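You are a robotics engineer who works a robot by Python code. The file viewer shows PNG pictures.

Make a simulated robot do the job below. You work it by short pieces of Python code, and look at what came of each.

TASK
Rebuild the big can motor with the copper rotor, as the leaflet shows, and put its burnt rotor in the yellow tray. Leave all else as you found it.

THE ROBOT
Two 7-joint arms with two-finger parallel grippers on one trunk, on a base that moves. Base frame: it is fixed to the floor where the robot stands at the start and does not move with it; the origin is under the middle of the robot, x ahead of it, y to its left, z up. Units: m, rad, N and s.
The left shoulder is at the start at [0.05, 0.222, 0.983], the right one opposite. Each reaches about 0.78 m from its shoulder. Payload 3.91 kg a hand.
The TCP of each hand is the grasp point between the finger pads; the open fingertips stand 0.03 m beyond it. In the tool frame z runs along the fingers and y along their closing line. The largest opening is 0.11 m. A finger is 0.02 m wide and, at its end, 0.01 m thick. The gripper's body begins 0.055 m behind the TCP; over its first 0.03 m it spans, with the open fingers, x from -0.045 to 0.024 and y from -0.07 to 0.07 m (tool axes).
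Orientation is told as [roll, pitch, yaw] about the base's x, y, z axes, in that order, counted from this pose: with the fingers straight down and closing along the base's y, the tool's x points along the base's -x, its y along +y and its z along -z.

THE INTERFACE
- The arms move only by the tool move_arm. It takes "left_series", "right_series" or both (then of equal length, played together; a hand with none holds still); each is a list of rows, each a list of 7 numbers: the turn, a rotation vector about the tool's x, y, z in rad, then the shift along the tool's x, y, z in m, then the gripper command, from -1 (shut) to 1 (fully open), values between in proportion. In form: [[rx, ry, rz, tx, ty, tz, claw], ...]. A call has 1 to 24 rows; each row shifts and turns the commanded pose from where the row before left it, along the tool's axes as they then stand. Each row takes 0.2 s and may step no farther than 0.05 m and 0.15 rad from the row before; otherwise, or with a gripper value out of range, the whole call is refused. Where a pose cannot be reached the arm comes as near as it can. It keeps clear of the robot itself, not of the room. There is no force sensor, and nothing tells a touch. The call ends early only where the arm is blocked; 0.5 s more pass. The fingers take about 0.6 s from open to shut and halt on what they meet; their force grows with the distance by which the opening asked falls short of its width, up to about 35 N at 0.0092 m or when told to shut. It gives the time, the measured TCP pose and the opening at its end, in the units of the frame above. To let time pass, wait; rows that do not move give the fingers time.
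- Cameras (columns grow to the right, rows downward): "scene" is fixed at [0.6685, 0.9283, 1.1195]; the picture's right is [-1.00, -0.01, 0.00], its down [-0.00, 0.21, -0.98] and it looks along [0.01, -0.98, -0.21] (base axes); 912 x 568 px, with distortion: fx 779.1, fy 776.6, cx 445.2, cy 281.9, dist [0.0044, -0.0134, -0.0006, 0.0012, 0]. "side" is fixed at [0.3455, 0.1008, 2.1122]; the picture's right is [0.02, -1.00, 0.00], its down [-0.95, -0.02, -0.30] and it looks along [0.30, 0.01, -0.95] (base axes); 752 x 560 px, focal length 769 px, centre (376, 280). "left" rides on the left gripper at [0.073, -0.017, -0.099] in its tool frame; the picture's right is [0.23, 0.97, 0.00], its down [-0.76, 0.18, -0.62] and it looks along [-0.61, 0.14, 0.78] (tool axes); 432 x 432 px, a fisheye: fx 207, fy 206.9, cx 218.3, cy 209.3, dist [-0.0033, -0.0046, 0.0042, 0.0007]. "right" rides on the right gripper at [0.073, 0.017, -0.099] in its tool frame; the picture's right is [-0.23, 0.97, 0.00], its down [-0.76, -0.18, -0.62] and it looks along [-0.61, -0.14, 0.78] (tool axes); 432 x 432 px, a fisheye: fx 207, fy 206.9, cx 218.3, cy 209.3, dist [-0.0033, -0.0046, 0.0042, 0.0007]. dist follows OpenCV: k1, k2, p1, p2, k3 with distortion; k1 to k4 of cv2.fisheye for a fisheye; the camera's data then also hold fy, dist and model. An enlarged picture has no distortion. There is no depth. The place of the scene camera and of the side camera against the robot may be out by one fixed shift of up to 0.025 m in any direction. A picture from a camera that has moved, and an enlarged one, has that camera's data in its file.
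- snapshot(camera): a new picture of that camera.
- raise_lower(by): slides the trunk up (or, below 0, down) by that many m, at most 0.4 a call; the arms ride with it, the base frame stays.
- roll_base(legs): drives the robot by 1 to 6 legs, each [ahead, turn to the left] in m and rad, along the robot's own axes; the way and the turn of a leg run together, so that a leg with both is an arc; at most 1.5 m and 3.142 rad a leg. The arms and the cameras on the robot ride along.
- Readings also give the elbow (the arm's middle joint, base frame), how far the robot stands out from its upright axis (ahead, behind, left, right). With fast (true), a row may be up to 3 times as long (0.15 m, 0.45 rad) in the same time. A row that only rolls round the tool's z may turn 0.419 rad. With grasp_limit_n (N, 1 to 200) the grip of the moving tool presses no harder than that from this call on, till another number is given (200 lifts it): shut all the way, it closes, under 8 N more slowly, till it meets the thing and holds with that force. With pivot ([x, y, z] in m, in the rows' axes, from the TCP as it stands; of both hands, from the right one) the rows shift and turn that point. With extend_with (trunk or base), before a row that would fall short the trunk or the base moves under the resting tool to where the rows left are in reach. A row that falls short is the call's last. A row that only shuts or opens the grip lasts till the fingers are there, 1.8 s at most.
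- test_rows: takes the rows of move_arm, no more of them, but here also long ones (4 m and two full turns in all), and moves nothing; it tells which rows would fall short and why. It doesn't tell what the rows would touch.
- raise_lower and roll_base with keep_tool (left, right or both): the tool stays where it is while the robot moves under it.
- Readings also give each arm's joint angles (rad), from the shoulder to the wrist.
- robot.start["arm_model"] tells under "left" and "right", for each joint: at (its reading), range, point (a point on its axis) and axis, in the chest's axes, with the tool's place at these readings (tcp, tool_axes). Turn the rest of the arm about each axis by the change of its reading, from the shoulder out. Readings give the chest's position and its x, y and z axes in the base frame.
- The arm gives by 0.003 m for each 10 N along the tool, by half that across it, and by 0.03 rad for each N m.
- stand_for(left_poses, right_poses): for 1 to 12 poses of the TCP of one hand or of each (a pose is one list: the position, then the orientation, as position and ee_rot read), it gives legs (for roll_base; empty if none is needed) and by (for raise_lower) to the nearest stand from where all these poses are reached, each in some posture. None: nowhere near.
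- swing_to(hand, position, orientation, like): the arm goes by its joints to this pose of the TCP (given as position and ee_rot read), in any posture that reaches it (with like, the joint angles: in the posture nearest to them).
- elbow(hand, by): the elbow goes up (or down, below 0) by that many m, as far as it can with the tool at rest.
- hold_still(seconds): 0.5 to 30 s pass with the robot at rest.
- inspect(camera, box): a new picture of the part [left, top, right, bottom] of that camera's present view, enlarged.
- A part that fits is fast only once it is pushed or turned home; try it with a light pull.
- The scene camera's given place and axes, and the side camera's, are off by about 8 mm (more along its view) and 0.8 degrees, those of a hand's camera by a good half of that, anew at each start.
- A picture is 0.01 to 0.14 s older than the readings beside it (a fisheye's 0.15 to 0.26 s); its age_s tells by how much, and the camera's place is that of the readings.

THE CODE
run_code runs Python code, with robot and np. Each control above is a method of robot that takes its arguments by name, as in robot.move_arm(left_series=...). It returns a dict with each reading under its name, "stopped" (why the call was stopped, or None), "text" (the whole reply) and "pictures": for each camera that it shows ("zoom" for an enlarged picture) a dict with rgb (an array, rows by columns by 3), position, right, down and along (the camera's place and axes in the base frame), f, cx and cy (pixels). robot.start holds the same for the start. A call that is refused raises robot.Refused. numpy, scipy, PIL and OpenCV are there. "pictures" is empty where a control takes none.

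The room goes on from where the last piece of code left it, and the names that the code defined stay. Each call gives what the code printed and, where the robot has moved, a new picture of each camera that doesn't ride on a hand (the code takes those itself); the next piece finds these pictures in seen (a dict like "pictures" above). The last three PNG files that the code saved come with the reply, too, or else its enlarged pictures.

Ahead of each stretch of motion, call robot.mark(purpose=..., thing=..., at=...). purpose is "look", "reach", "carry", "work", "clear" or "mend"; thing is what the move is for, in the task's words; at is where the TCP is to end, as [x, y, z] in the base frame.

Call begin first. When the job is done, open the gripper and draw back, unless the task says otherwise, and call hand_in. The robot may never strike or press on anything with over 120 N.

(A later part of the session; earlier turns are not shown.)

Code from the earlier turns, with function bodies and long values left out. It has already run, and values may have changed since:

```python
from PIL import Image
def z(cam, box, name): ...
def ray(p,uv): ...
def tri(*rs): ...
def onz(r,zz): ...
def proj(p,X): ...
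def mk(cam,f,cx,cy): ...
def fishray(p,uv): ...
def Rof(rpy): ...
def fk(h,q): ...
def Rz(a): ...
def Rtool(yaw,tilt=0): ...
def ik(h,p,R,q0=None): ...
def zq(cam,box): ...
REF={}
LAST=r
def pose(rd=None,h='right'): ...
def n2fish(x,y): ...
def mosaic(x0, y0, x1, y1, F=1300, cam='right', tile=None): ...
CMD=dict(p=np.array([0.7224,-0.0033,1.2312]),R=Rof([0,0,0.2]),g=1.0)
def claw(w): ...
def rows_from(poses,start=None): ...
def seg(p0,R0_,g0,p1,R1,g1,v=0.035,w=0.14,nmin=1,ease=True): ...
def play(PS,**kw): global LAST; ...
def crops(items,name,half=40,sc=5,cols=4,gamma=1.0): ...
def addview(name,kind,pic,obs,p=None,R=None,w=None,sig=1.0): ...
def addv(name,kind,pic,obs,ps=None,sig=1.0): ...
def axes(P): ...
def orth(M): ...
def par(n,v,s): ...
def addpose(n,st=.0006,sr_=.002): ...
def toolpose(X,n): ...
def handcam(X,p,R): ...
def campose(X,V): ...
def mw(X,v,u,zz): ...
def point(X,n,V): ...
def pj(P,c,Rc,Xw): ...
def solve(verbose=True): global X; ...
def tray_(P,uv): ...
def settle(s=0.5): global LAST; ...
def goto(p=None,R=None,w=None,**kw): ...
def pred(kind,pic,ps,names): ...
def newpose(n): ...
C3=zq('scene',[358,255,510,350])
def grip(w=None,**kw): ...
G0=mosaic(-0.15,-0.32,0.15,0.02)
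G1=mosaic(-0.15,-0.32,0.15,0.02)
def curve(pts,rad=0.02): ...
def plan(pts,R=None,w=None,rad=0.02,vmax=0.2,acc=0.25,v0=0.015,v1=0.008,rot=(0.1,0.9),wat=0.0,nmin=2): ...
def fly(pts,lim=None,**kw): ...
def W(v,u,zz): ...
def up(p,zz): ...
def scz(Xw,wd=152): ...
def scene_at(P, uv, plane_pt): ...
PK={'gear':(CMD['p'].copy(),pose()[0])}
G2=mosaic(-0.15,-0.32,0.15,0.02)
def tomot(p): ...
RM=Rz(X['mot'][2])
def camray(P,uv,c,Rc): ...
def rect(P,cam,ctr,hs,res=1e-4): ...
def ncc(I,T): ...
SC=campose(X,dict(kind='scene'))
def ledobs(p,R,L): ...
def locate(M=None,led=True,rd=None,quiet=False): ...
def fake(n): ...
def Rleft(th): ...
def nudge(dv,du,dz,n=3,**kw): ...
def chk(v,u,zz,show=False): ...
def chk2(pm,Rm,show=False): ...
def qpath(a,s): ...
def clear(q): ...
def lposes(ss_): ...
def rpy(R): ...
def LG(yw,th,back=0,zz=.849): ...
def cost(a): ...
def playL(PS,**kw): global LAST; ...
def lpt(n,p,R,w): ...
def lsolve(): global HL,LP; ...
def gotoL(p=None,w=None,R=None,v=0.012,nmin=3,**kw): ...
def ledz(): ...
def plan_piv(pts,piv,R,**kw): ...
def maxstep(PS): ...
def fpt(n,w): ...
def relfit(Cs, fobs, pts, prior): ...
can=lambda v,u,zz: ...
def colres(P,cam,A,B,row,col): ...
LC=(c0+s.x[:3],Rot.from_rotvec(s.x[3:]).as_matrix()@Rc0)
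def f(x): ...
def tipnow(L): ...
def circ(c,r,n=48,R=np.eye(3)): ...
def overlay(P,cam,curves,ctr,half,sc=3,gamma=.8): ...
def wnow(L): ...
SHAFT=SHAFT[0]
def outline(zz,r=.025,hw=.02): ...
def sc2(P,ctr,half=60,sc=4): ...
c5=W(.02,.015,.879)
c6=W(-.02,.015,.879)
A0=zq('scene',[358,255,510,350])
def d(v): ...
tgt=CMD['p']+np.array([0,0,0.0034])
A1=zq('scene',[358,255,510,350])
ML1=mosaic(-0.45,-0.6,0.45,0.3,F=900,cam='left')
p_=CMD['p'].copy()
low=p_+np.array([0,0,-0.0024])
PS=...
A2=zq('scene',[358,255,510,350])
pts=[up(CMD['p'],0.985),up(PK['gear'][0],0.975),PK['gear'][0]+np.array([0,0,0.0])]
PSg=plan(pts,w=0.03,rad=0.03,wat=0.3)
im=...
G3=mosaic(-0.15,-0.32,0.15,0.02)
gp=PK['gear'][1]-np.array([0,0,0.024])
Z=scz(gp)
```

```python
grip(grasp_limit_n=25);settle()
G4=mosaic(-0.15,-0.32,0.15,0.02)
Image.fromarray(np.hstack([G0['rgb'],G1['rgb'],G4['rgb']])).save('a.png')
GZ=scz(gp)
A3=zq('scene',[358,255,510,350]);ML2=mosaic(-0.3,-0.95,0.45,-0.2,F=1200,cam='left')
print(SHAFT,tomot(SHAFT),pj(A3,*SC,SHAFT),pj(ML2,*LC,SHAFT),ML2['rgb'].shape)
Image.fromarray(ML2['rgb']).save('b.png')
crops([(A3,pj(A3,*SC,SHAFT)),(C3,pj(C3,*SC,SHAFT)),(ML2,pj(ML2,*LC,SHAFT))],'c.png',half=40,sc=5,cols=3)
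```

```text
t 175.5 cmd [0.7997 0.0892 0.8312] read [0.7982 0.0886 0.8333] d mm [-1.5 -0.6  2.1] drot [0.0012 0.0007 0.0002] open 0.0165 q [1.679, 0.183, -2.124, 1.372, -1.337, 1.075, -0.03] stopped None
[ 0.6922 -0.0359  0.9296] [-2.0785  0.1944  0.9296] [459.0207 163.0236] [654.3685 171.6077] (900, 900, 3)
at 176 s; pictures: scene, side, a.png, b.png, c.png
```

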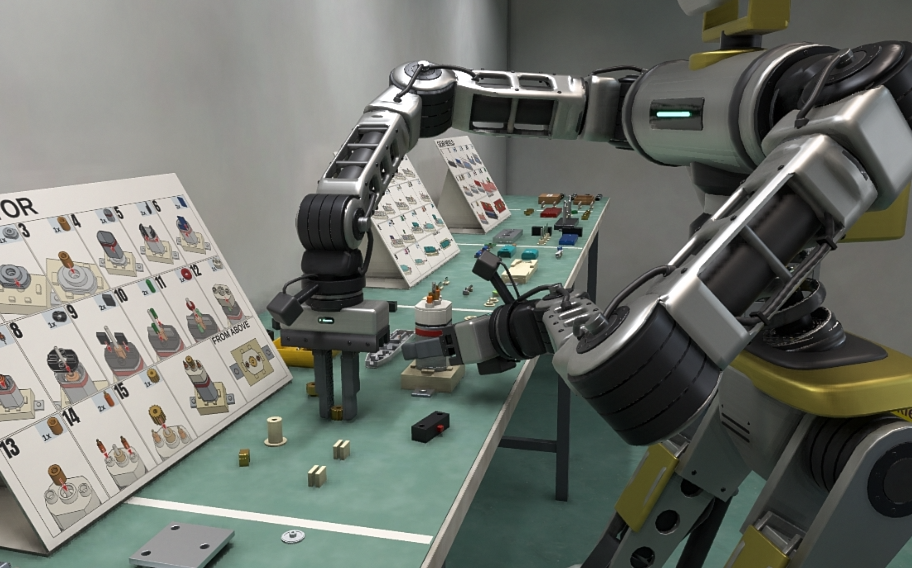

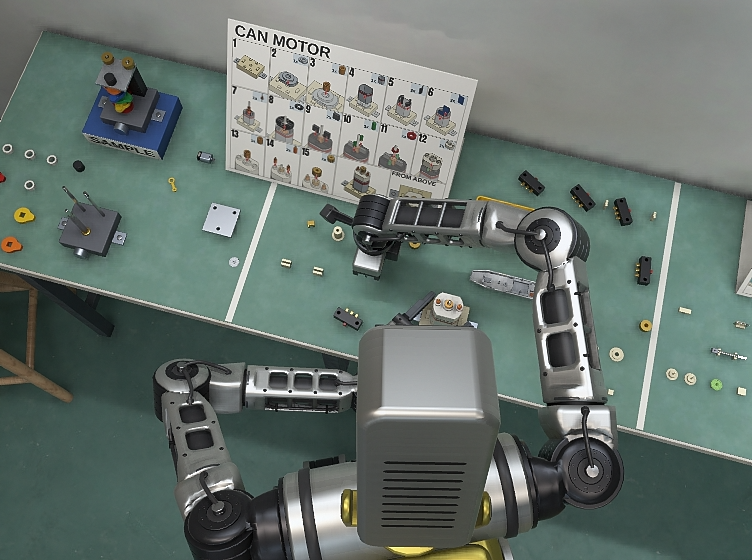

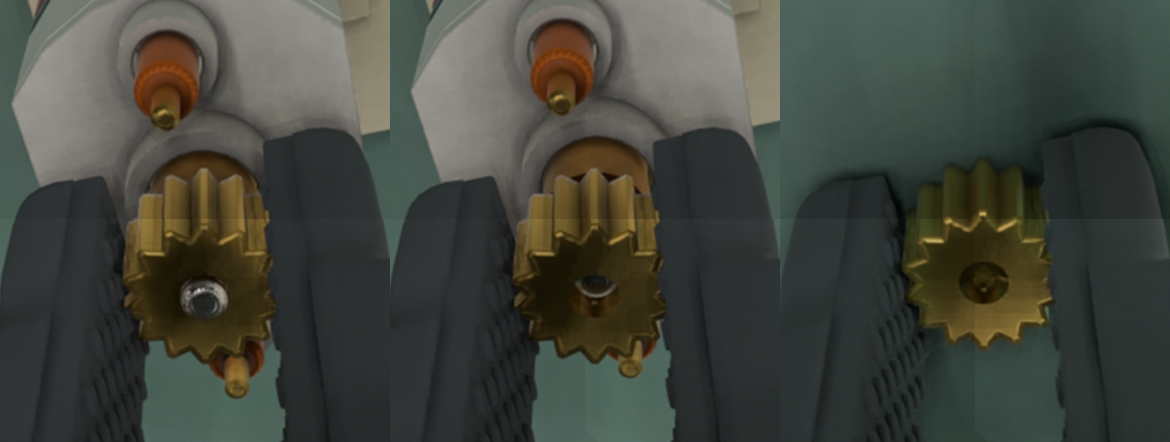

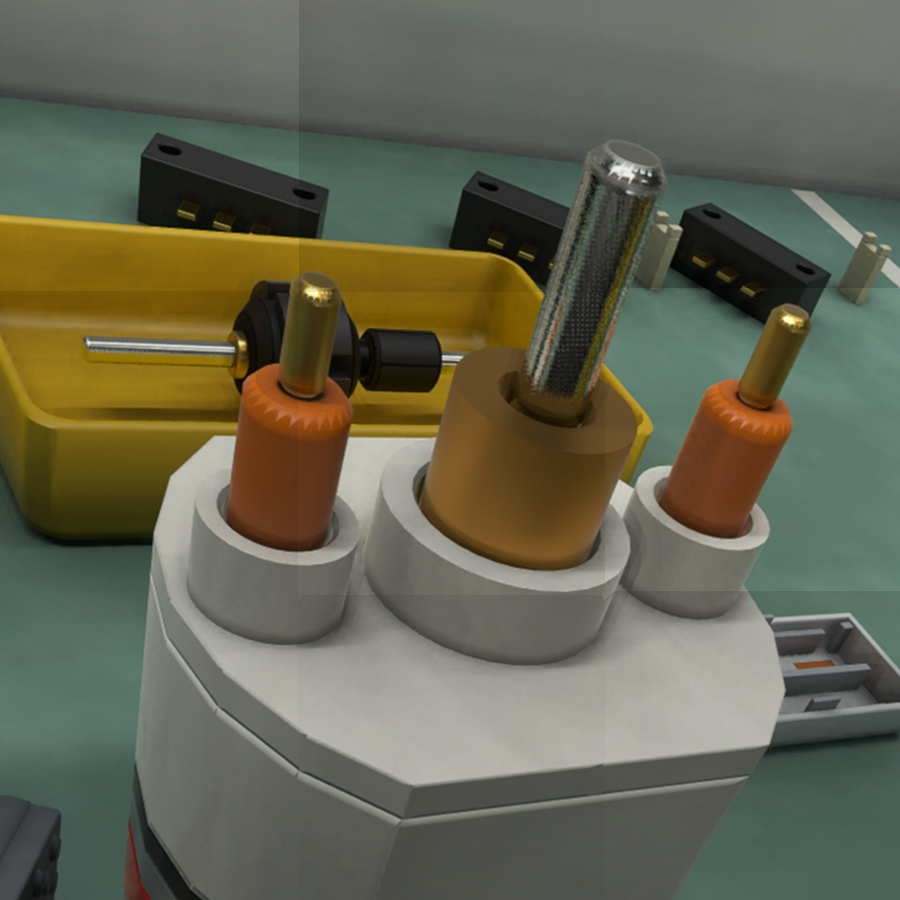

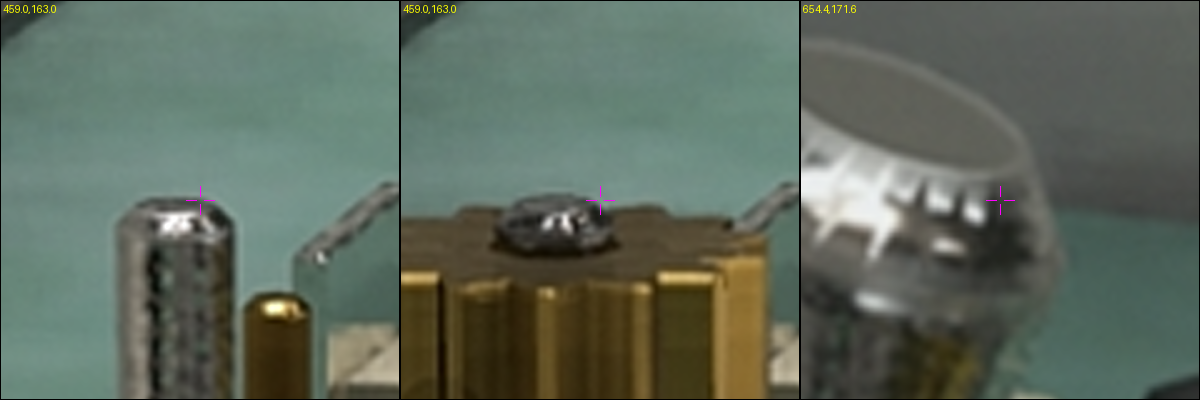

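```python
SH2,e=tri(camray(A3,(454.2,163.8),*SC),camray(ML2,(633,153),*LC));print(tomot(SH2),e)
p,R=pose();hc=handcam(X,p,R)
o,d_=camray(G4,(204,283),*hc)
for zt in (0.8117,0.8122,0.8127):
    q=o+d_*(zt-o[2])/d_[2];print(zt,R.T@(q-p)*1e3)
q=o+d_*(0.8122-o[2])/d_[2];GT=R.T@(q-p)
Image.fromarray(GZ['rgb']).save('b.png')
ims=[overlay(G4,hc,[circ(q,.00315),circ(q,.009),circ(q-[0,0,.0125],.009)],q,110,3),overlay(GZ,SC,[circ(q,.00315),circ(q,.009),circ(q-[0,0,.0125],.009)],q,110,3)]
Image.fromarray(np.hstack(ims)).save('a.png')
```

```text
[-1.3791  1.5574  0.9299] [0.0001996133694652409, 0.0001996133694652346]
0.8117 [-1.3883 -0.1372 21.5988]
0.8122 [-1.0788 -0.0676 21.099 ]
0.8127 [-0.7692  0.002  20.5992]
at 176 s; pictures: b.png, a.png
```

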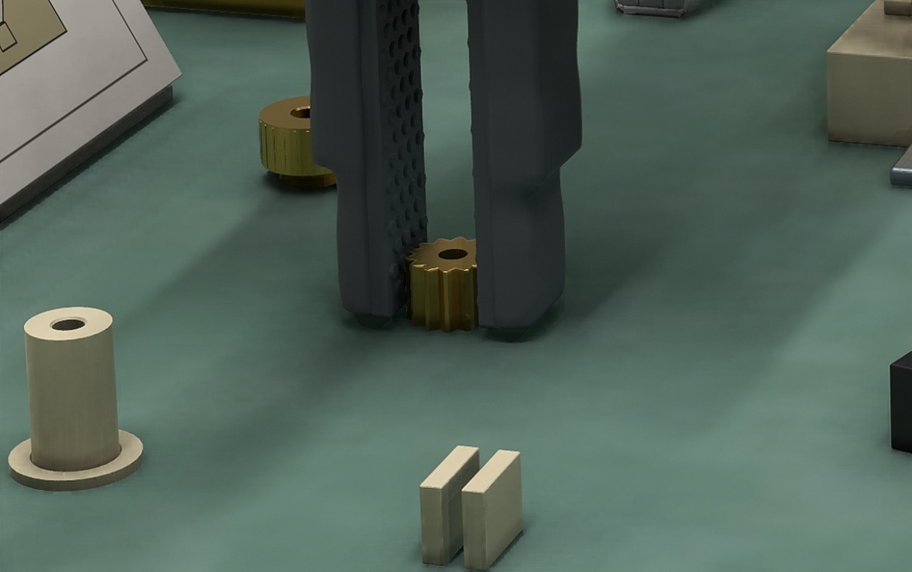

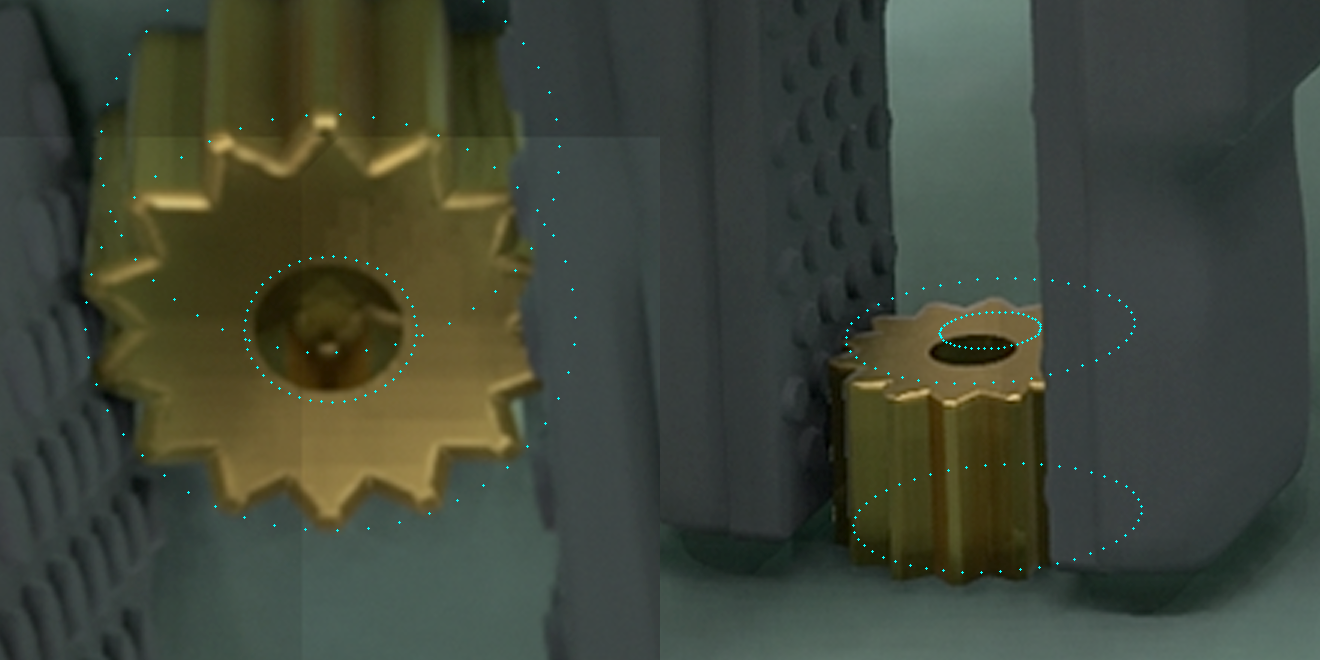

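```python
hov=W(0.0002,0.0022,0.979)
robot.mark(purpose='carry',thing='gear',at=W(-0.0013,0.0024,0.949).tolist())
fly([up(CMD['p'],0.96),W(0.004,0.010,0.995),hov],rad=0.04);settle()
L=locate();hc=handcam(X,*L[:2])
G5=mosaic(-0.15,-0.40,0.15,0.02,F=1300)
A4=zq('scene',[358,235,510,330]);ML3=mosaic(-0.1,-1.3,0.5,-0.45,F=1000,cam='left')
q=L[0]+L[1]@GT;print(tomot(q))
Image.fromarray(ML3['rgb']).save('b.png')
print(pj(G5,*hc,q),pj(G5,*hc,SH2),pj(A4,*SC,q),pj(A4,*SC,SH2))
crops([(G5,pj(G5,*hc,q),.7),(G5,pj(G5,*hc,SH2),.7),(A4,pj(A4,*SC,q),.7),(A4,pj(A4,*SC,SH2),.7)],'c.png',half=40,sc=5,cols=2)
Image.fromarray(np.hstack([G5['rgb'],A4['rgb'][:G5['rgb'].shape[0]]])).save('a.png')
```

```text
12 rows
t 178.9 cmd [ 0.6949 -0.0345  0.979 ] read [ 0.6929 -0.0343  0.9822] d mm [-2.   0.2  3.2] drot [0.0012 0.0007 0.0002] open 0.0165 q [2.142, 0.693, -2.075, 2.143, -1.258, 1.251, 0.162] stopped None
hand at v,u,z [-0.7233  3.4537  0.9806] tips [-0.6816  3.5047  0.9506] rot(v,u,z) [ 0.0017 -0.0014  0.0003] n 9 led True rms 0.82 | cmd [0.2   2.2   0.979]
[-0.7612  2.4108  0.9595]
[204. 387.] [200.0808 269.6479] [448.4635 143.9556] [454.0497 283.0548]
at 179 s; pictures: scene, side, b.png, c.png, a.png
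```

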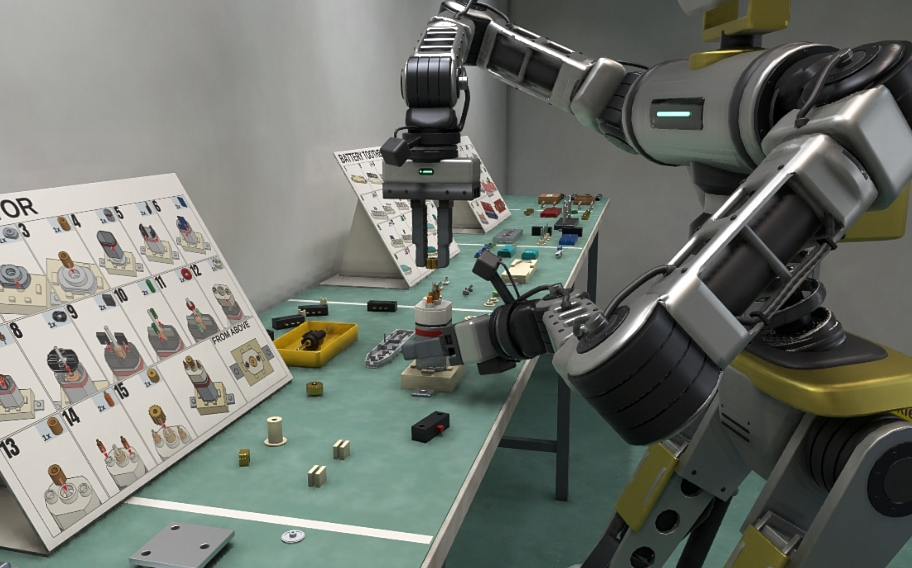

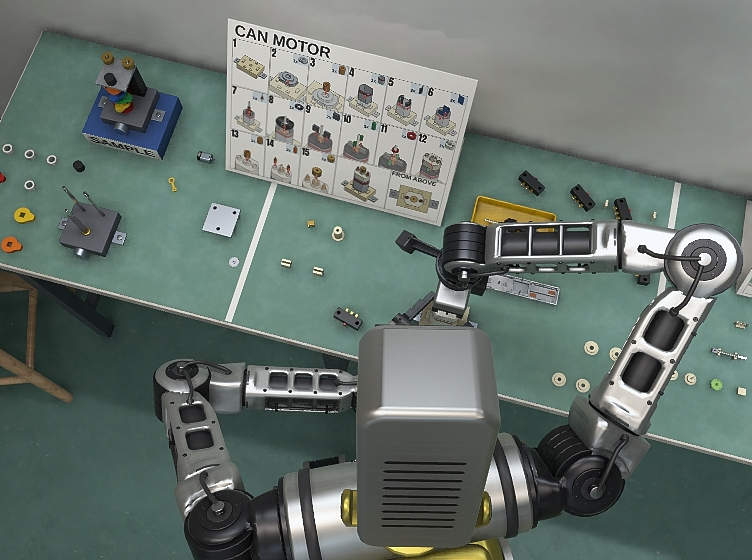

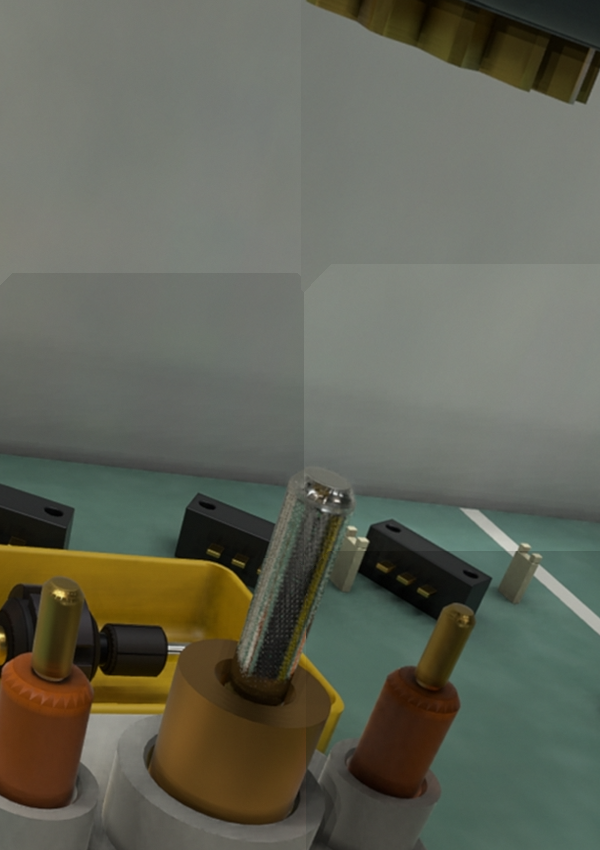

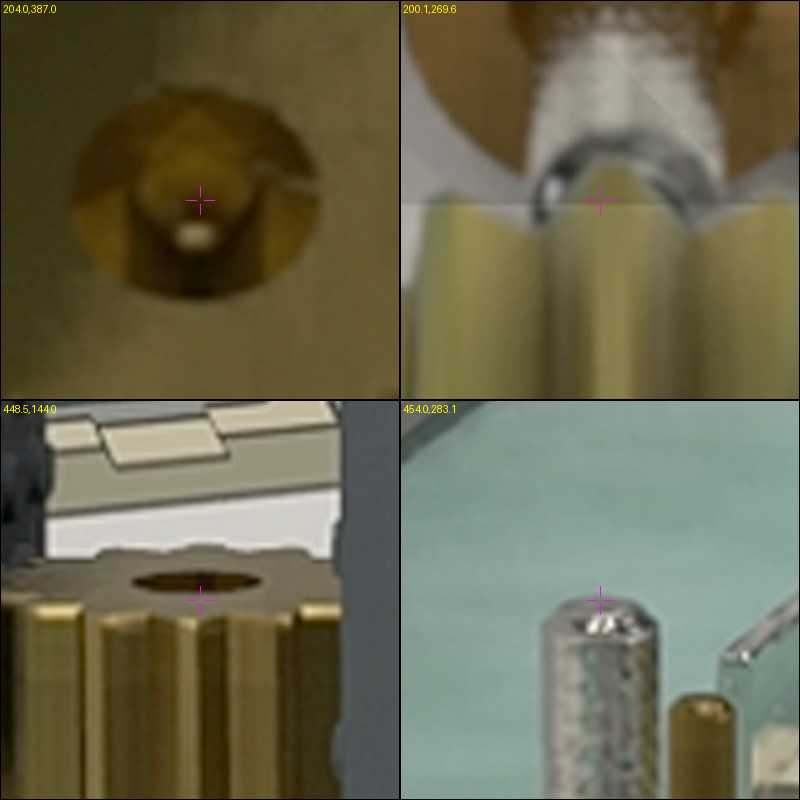

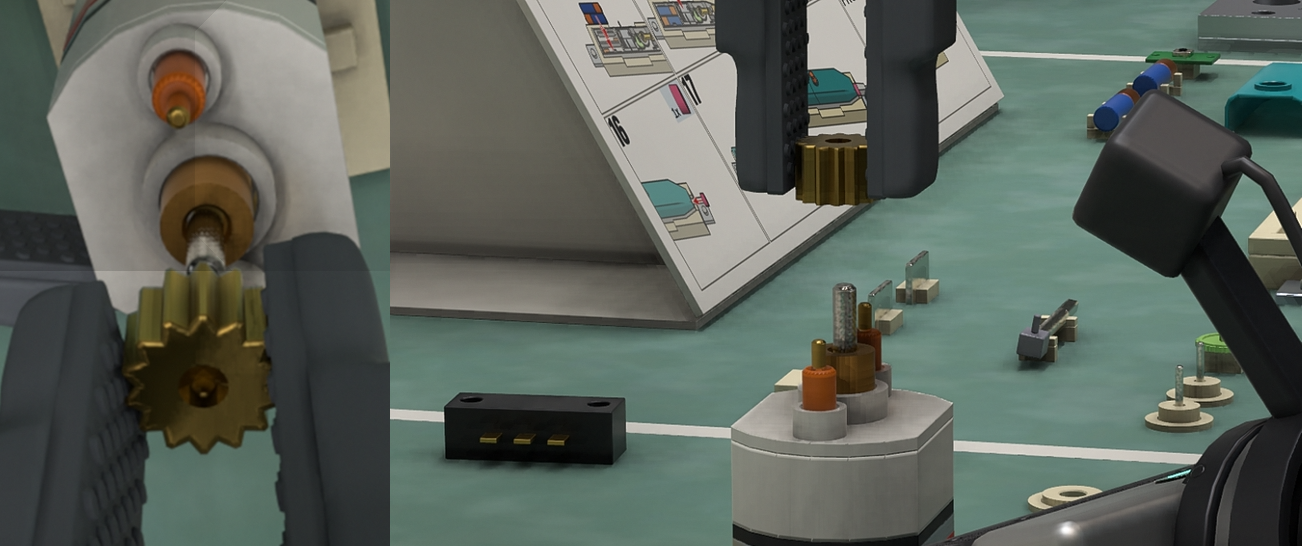

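```python
q,e=tri(camray(G5,(203.0,385.8),*hc),camray(A4,(447.9,140.2),*SC));print('hole',tomot(q),e)
GT=L[1].T@(q-L[0]);print(GT*1e3)
for vv in (272,275):
    s3,e=tri(camray(G5,(205.5,vv),*hc),camray(A4,(454.0,283.9),*SC));print('shaft',tomot(s3),e)
G6=mosaic(-0.05,-0.25,0.06,-0.14,F=4000)
s3,e=tri(camray(G5,(205.5,273.5),*hc),camray(A4,(454.0,283.9),*SC))
ims=[overlay(G6,hc,[circ(s3,.0016),circ(s3-[0,0,.0009],.0025),circ(s3-[0,0,.0139],.0025),circ(q-[0,0,.0125],.0086)],s3,110,3),overlay(A4,SC,[circ(s3,.0016,24),circ(s3-[0,0,.0009],.0025,24),circ(q,.00275,24),circ(q-[0,0,.0125],.0086),circ(q,.0086)],(s3+q)/2,110,3)]
Image.fromarray(np.hstack(ims)).save('a.png')
```

```text
hole [-0.7747  3.102   0.9604] [6.803144433888544e-05, 6.803144433857918e-05]
[-0.386  -0.0796 20.2081]
shaft [-0.9823  0.7925  0.9295] [0.00017220550865983274, 0.00017220550866000234]
shaft [-0.9809  0.3951  0.9295] [6.375146283743563e-05, 6.375146283742536e-05]
at 179 s; pictures: a.png
```

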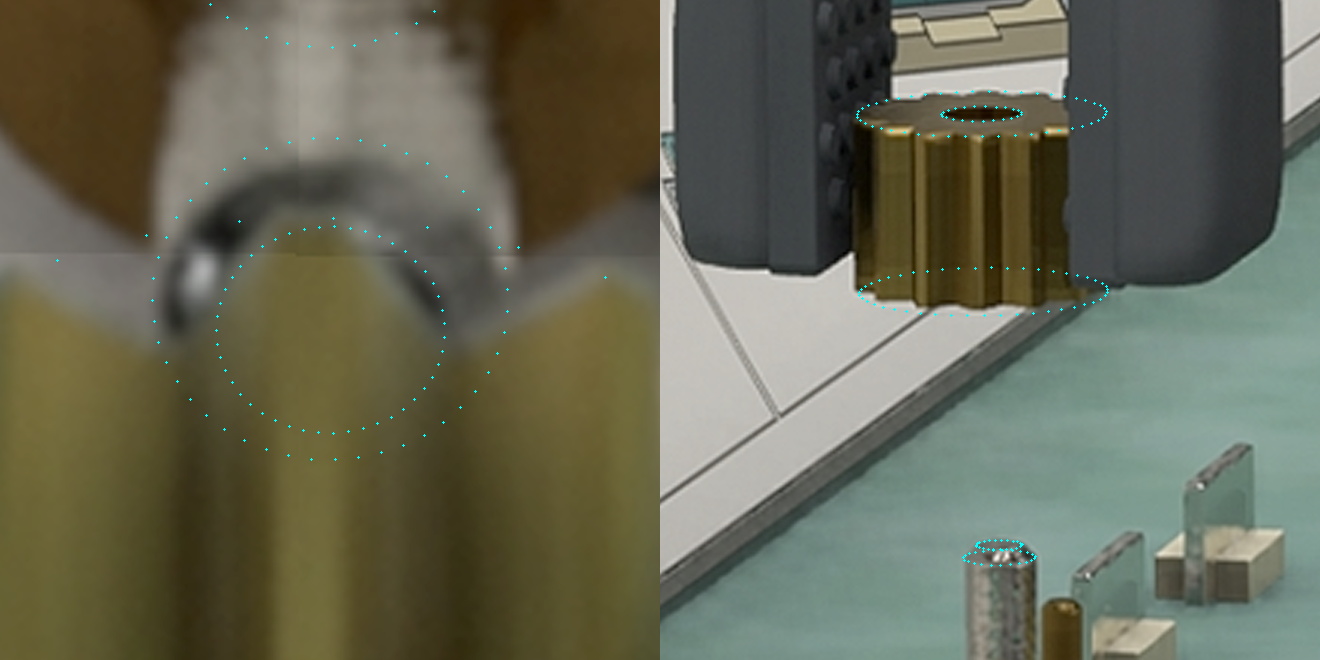

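```python
SH3=W(-0.001,0.00045,0.9295);GB=GT+np.array([0,0,.012])
def gnow(L):
    e=RM.T@(L[0]+L[1]@GB-SH3)*1e3;print('gear bottom minus shaft top',e);return e
e=gnow(L)
p_=CMD['p'].copy();d_=RM@np.array([-e[0],-e[1],2.2-e[2]])*1e-3
PS=[(p_+np.r_[d_[:2]*a,d_[2]*b],CMD['R'],-1.) for a,b in((.45,.2),(.85,.52),(1,.8),(1,.95),(1,1))]
play(PS);settle()
L=locate();e=gnow(L);hc=handcam(X,*L[:2])
A5=zq('scene',[358,235,510,330]);ML4=mosaic(-0.1,-1.15,0.55,-0.55,F=1200,cam='left')
q=L[0]+L[1]@GT;b=L[0]+L[1]@GB
ims=[overlay(A5,SC,[circ(SH3-[0,0,.0009],.0025,24),circ(q,.00275,24),circ(b,.0086),circ(q,.0086)],b,66,5),overlay(ML4,LC,[circ(SH3,.0016),circ(SH3-[0,0,.0009],.0025),circ(b,.0086),circ(b,.00275)],SH3,330,1)]
Image.fromarray(np.hstack(ims)).save('a.png')
```

```text
gear bottom minus shaft top [ 0.242   2.6724 18.9313]
t 180.8 cmd [ 0.694  -0.037   0.9623] read [ 0.6915 -0.0379  0.9613] d mm [-2.5 -0.9 -1. ] drot [0.0002 0.001  0.0002] open 0.0165 q [2.128, 0.691, -2.121, 2.162, -1.299, 1.206, 0.175] stopped None
hand at v,u,z [-1.1863 -0.7158  0.9626] tips [-1.1766 -0.6717  0.9326] rot(v,u,z) [ 0.0015 -0.0003  0.0004] n 9 led True rms 1.08 | cmd [-0.042  -0.4724  0.9623]
gear bottom minus shaft top [-0.2553 -1.5045  0.9318]
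at 181 s; pictures: scene, side, a.png
```

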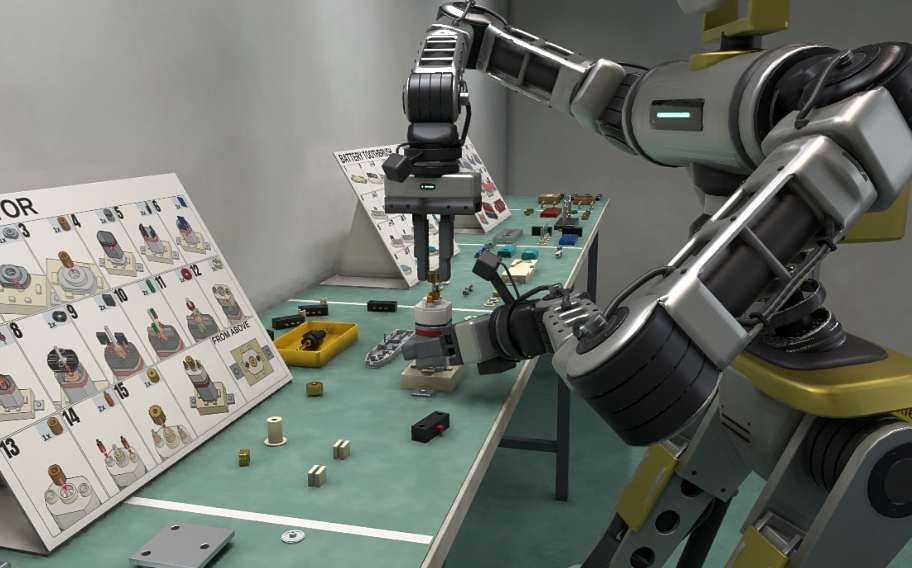

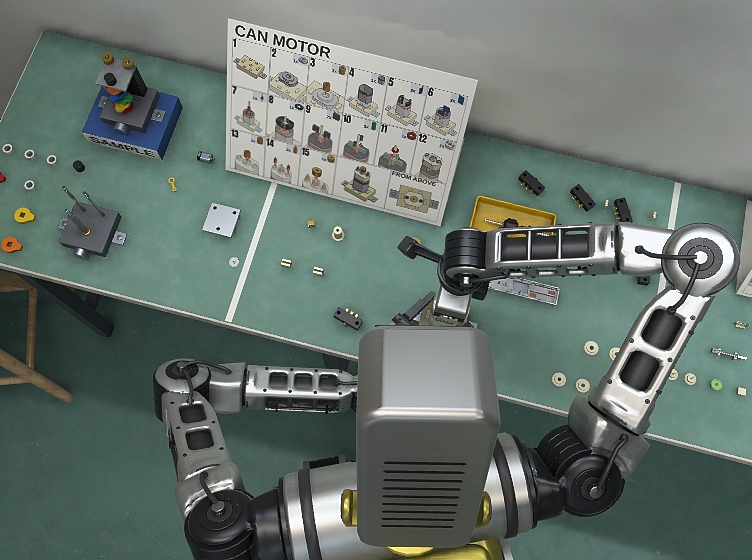

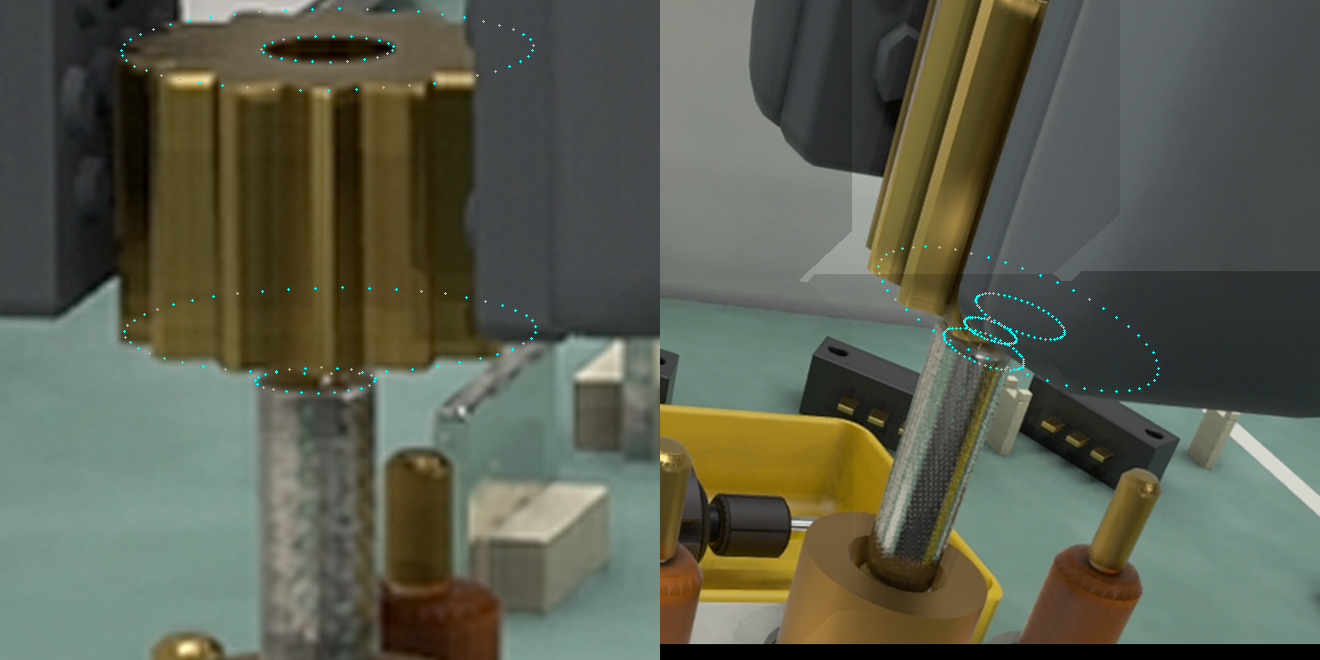

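```python
nudge(0.25,1.2,0.2)
L=locate();e=gnow(L)
```

```text
t 182.5 cmd [ 0.6946 -0.0359  0.9625] read [ 0.6923 -0.0346  0.9633] d mm [-2.3  1.3  0.8] drot [0.0012 0.0007 0.0002] open 0.0165 q [2.126, 0.686, -2.117, 2.157, -1.297, 1.208, 0.173] stopped None
hand at v,u,z [-1.0967  0.9515  0.9635] tips [-1.0782  0.9935  0.9335] rot(v,u,z) [ 0.0014 -0.0006  0.0005] n 9 led True rms 1.13 | cmd [0.208  0.7276 0.9625]
gear bottom minus shaft top [-0.1562  0.1605  1.7856]
at 183 s; pictures: scene, side, 1235_zoom.png, 1236_zoom.png, 1237_zoom.png
```

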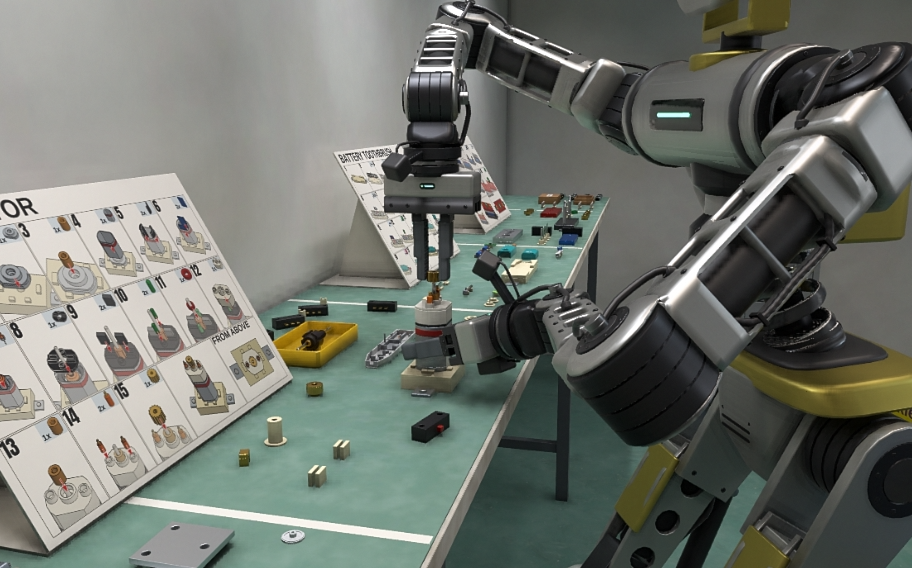

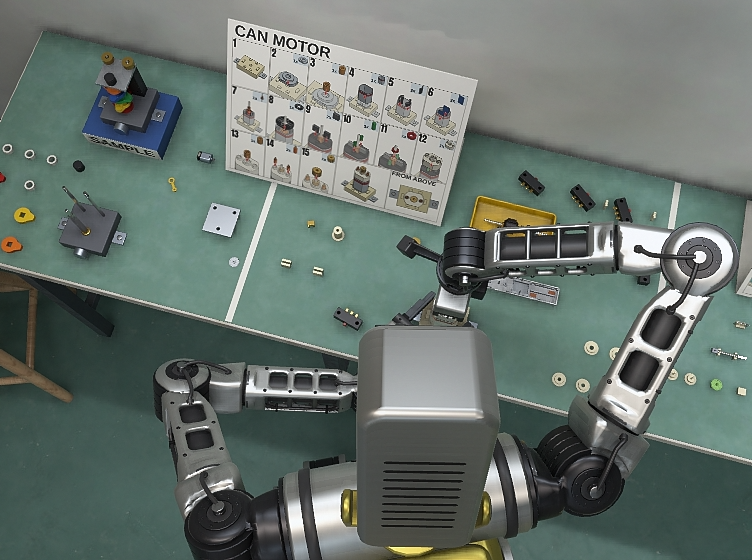

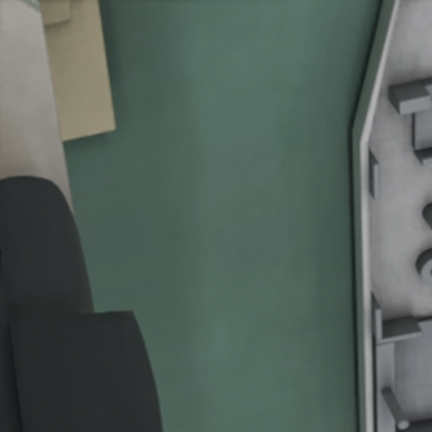

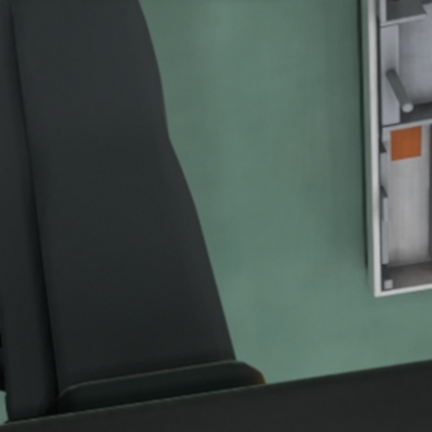

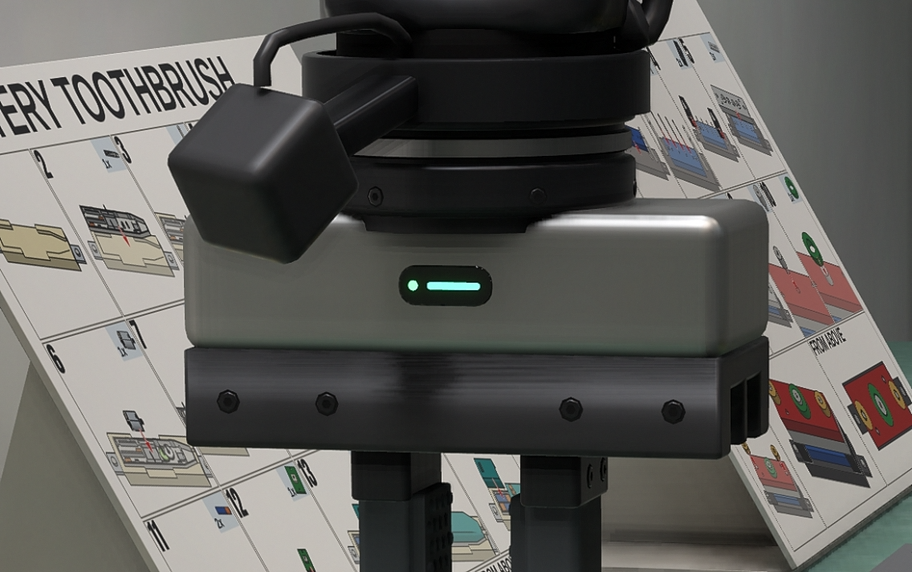

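```python
nudge(0.15,0.1,-5.5,n=5)
L=locate();e=gnow(L);hc=handcam(X,*L[:2])
A6=zq('scene',[358,245,510,340]);G7=mosaic(-0.15,-0.32,0.15,0.02)
b=L[0]+L[1]@GB
Image.fromarray(np.hstack([sc2(A6,b,73,3)[:438],G7['rgb'][:438],G4['rgb'][:438]])).save('a.png')
```

```text
t 184.4 cmd [ 0.6947 -0.0358  0.957 ] read [ 0.6939 -0.0361  0.9588] d mm [-0.8 -0.3  1.8] drot [0.0002 0.001  0.0002] open 0.0165 q [2.115, 0.684, -2.124, 2.161, -1.312, 1.197, 0.182] stopped None
hand at v,u,z [-1.4758  0.8087  0.958 ] tips [-1.4539  0.8534  0.928 ] rot(v,u,z) [ 0.0015 -0.0007  0.0005] n 9 led True rms 0.96 | cmd [0.358  0.8276 0.957 ]
gear bottom minus shaft top [-0.5317  0.0206 -3.6911]
at 185 s; pictures: scene, side, a.png
```

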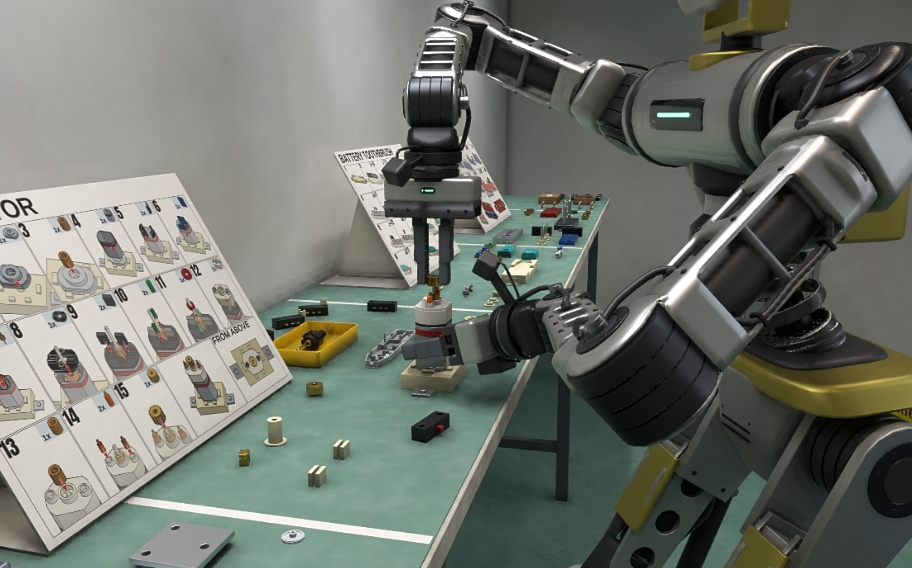

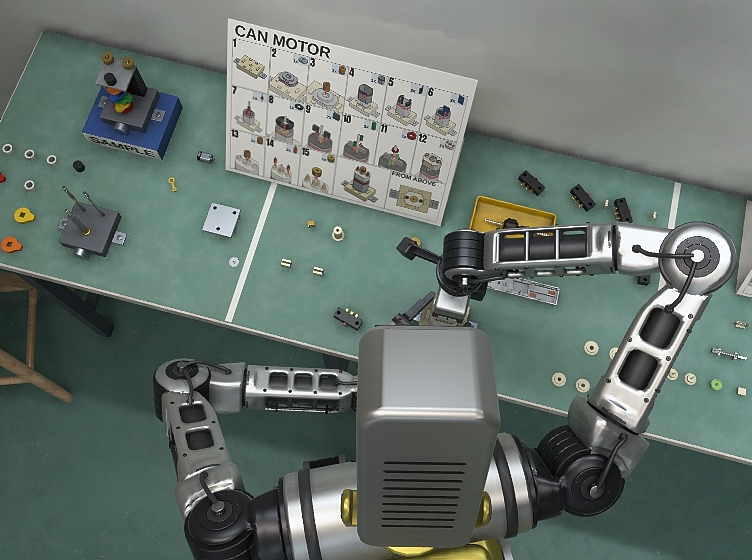

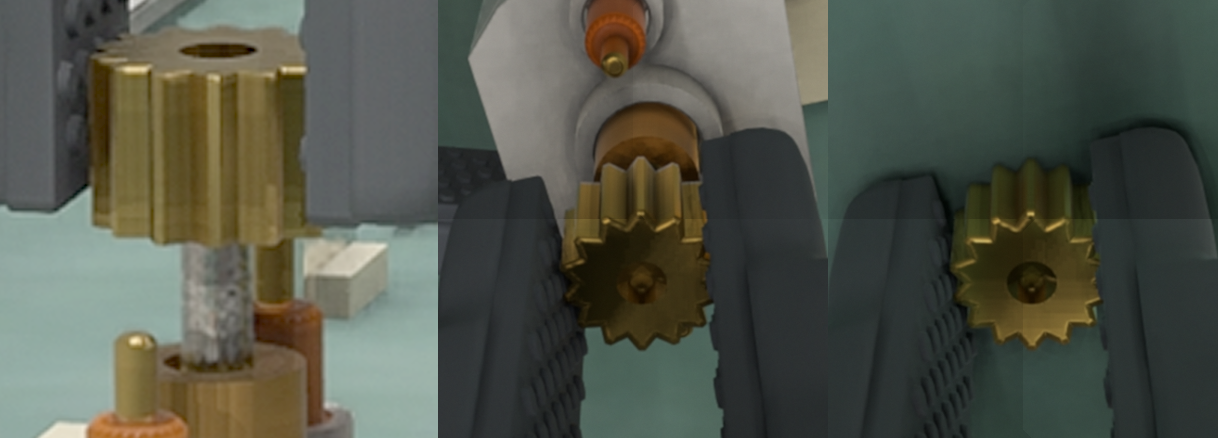

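```python
p_=CMD['p'].copy();d_=RM@np.array([0.7,-0.3,-12.6])*1e-3
robot.mark(purpose='work',thing='gear (press home on the shaft)',at=(p_+d_).tolist())
PS=[(p_+np.r_[d_[:2]*a,d_[2]*b],CMD['R'],-1.) for a,b in((.3,.14),(.6,.34),(.9,.54),(1,.7),(1,.82),(1,.92),(1,1))]
play(PS);settle()
L=locate();e=gnow(L);hc=handcam(X,*L[:2])
A7=zq('scene',[358,255,510,350]);G8=mosaic(-0.15,-0.32,0.15,0.02)
cg=W(-0.001,0,0.919)
Image.fromarray(np.vstack([np.hstack([sc2(A7,cg,78,3),sc2(C3,cg,78,3)]),np.pad(np.hstack([G8['rgb'],G0['rgb']]),((0,0),(0,936-780),(0,0)))])).save('a.png')
```

```text
t 186.5 cmd [ 0.6953 -0.0363  0.9444] read [ 0.6941 -0.0361  0.9478] d mm [-1.2  0.2  3.4] drot [ 0.0007 -0.0012  0.0002] open 0.0165 q [2.089, 0.679, -2.136, 2.155, -1.342, 1.178, 0.188] stopped None
hand at v,u,z [0.1047 1.1909 0.9477] tips [0.156  1.2259 0.9177] rot(v,u,z) [ 0.0012 -0.0017  0.0002] n 8 led True rms 1.27 | cmd [1.058  0.5276 0.9444]
gear bottom minus shaft top [  1.0802   0.3924 -13.9678]
at 187 s; pictures: scene, side, a.png
```

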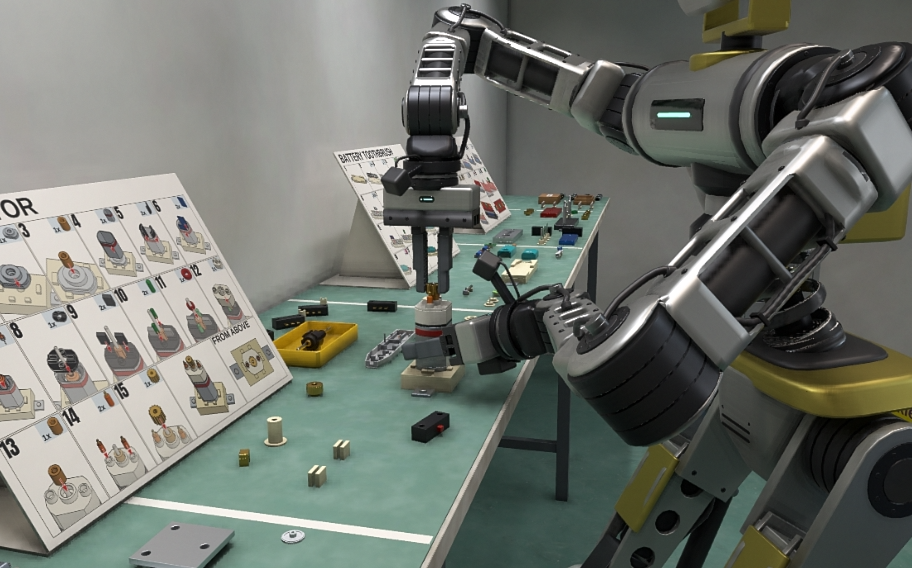

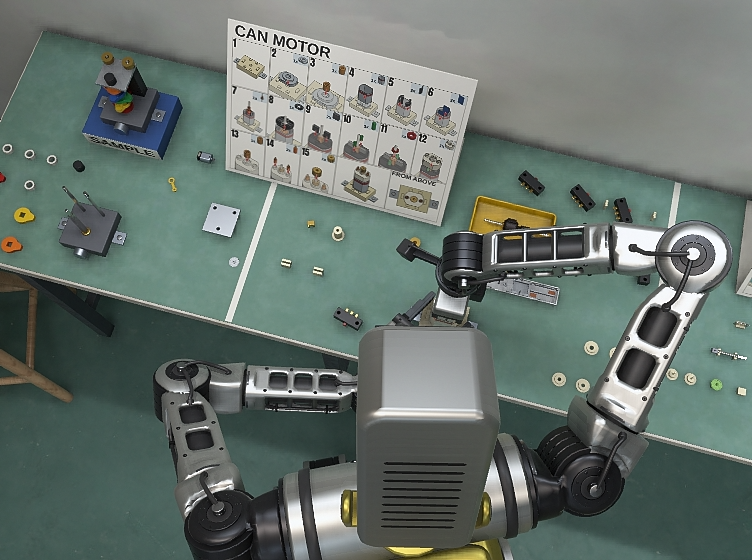

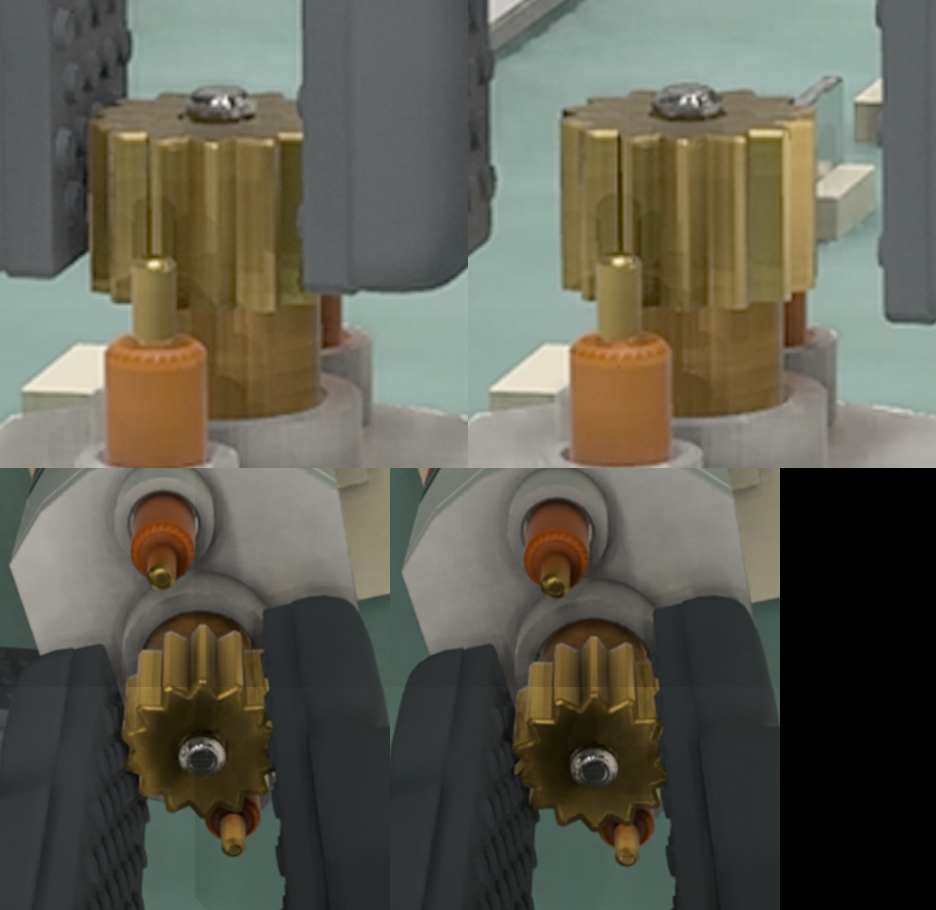

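```python
p_=CMD['p'].copy()
robot.mark(purpose='clear',thing='gear',at=(p_+[0,0,0.002]).tolist())
a=p_+RM@np.array([-0.3,0,1.2])*1e-3;b=p_+RM@np.array([-0.5,0,2.0])*1e-3
play([(a,CMD['R'],-1.),(b,CMD['R'],-1.),(b,CMD['R'],claw(0.04))])
A8=zq('scene',[358,255,510,350]);ML5=mosaic(-0.45,-0.95,0.55,0.3,F=800,cam='left')
Image.fromarray(np.vstack([np.hstack([sc2(A8,cg,78,3),sc2(C3,cg,78,3)]),np.hstack([sc2(A8,c5,78,3),sc2(C3,c5,78,3)])])).save('a.png')
Image.fromarray(ML5['rgb']).save('b.png')
print(list(REF))
```

```text
t 187.9 cmd [ 0.6949 -0.0362  0.9464] read [ 0.6941 -0.0362  0.9462] d mm [-0.8 -0.  -0.2] drot [-0.0002 -0.001   0.0002] open 0.0402 q [2.089, 0.679, -2.136, 2.155, -1.344, 1.178, 0.19] stopped None
['side_motor', 'side_rotor', 'side_tray', 'side_hull', 'side_stands', 'side_sw', 'side_bay', 'scene_top', 'scene_low', 'scene_rotor_hi', 'scene_rotor_lo']
at 188 s; pictures: scene, side, a.png, b.png
```

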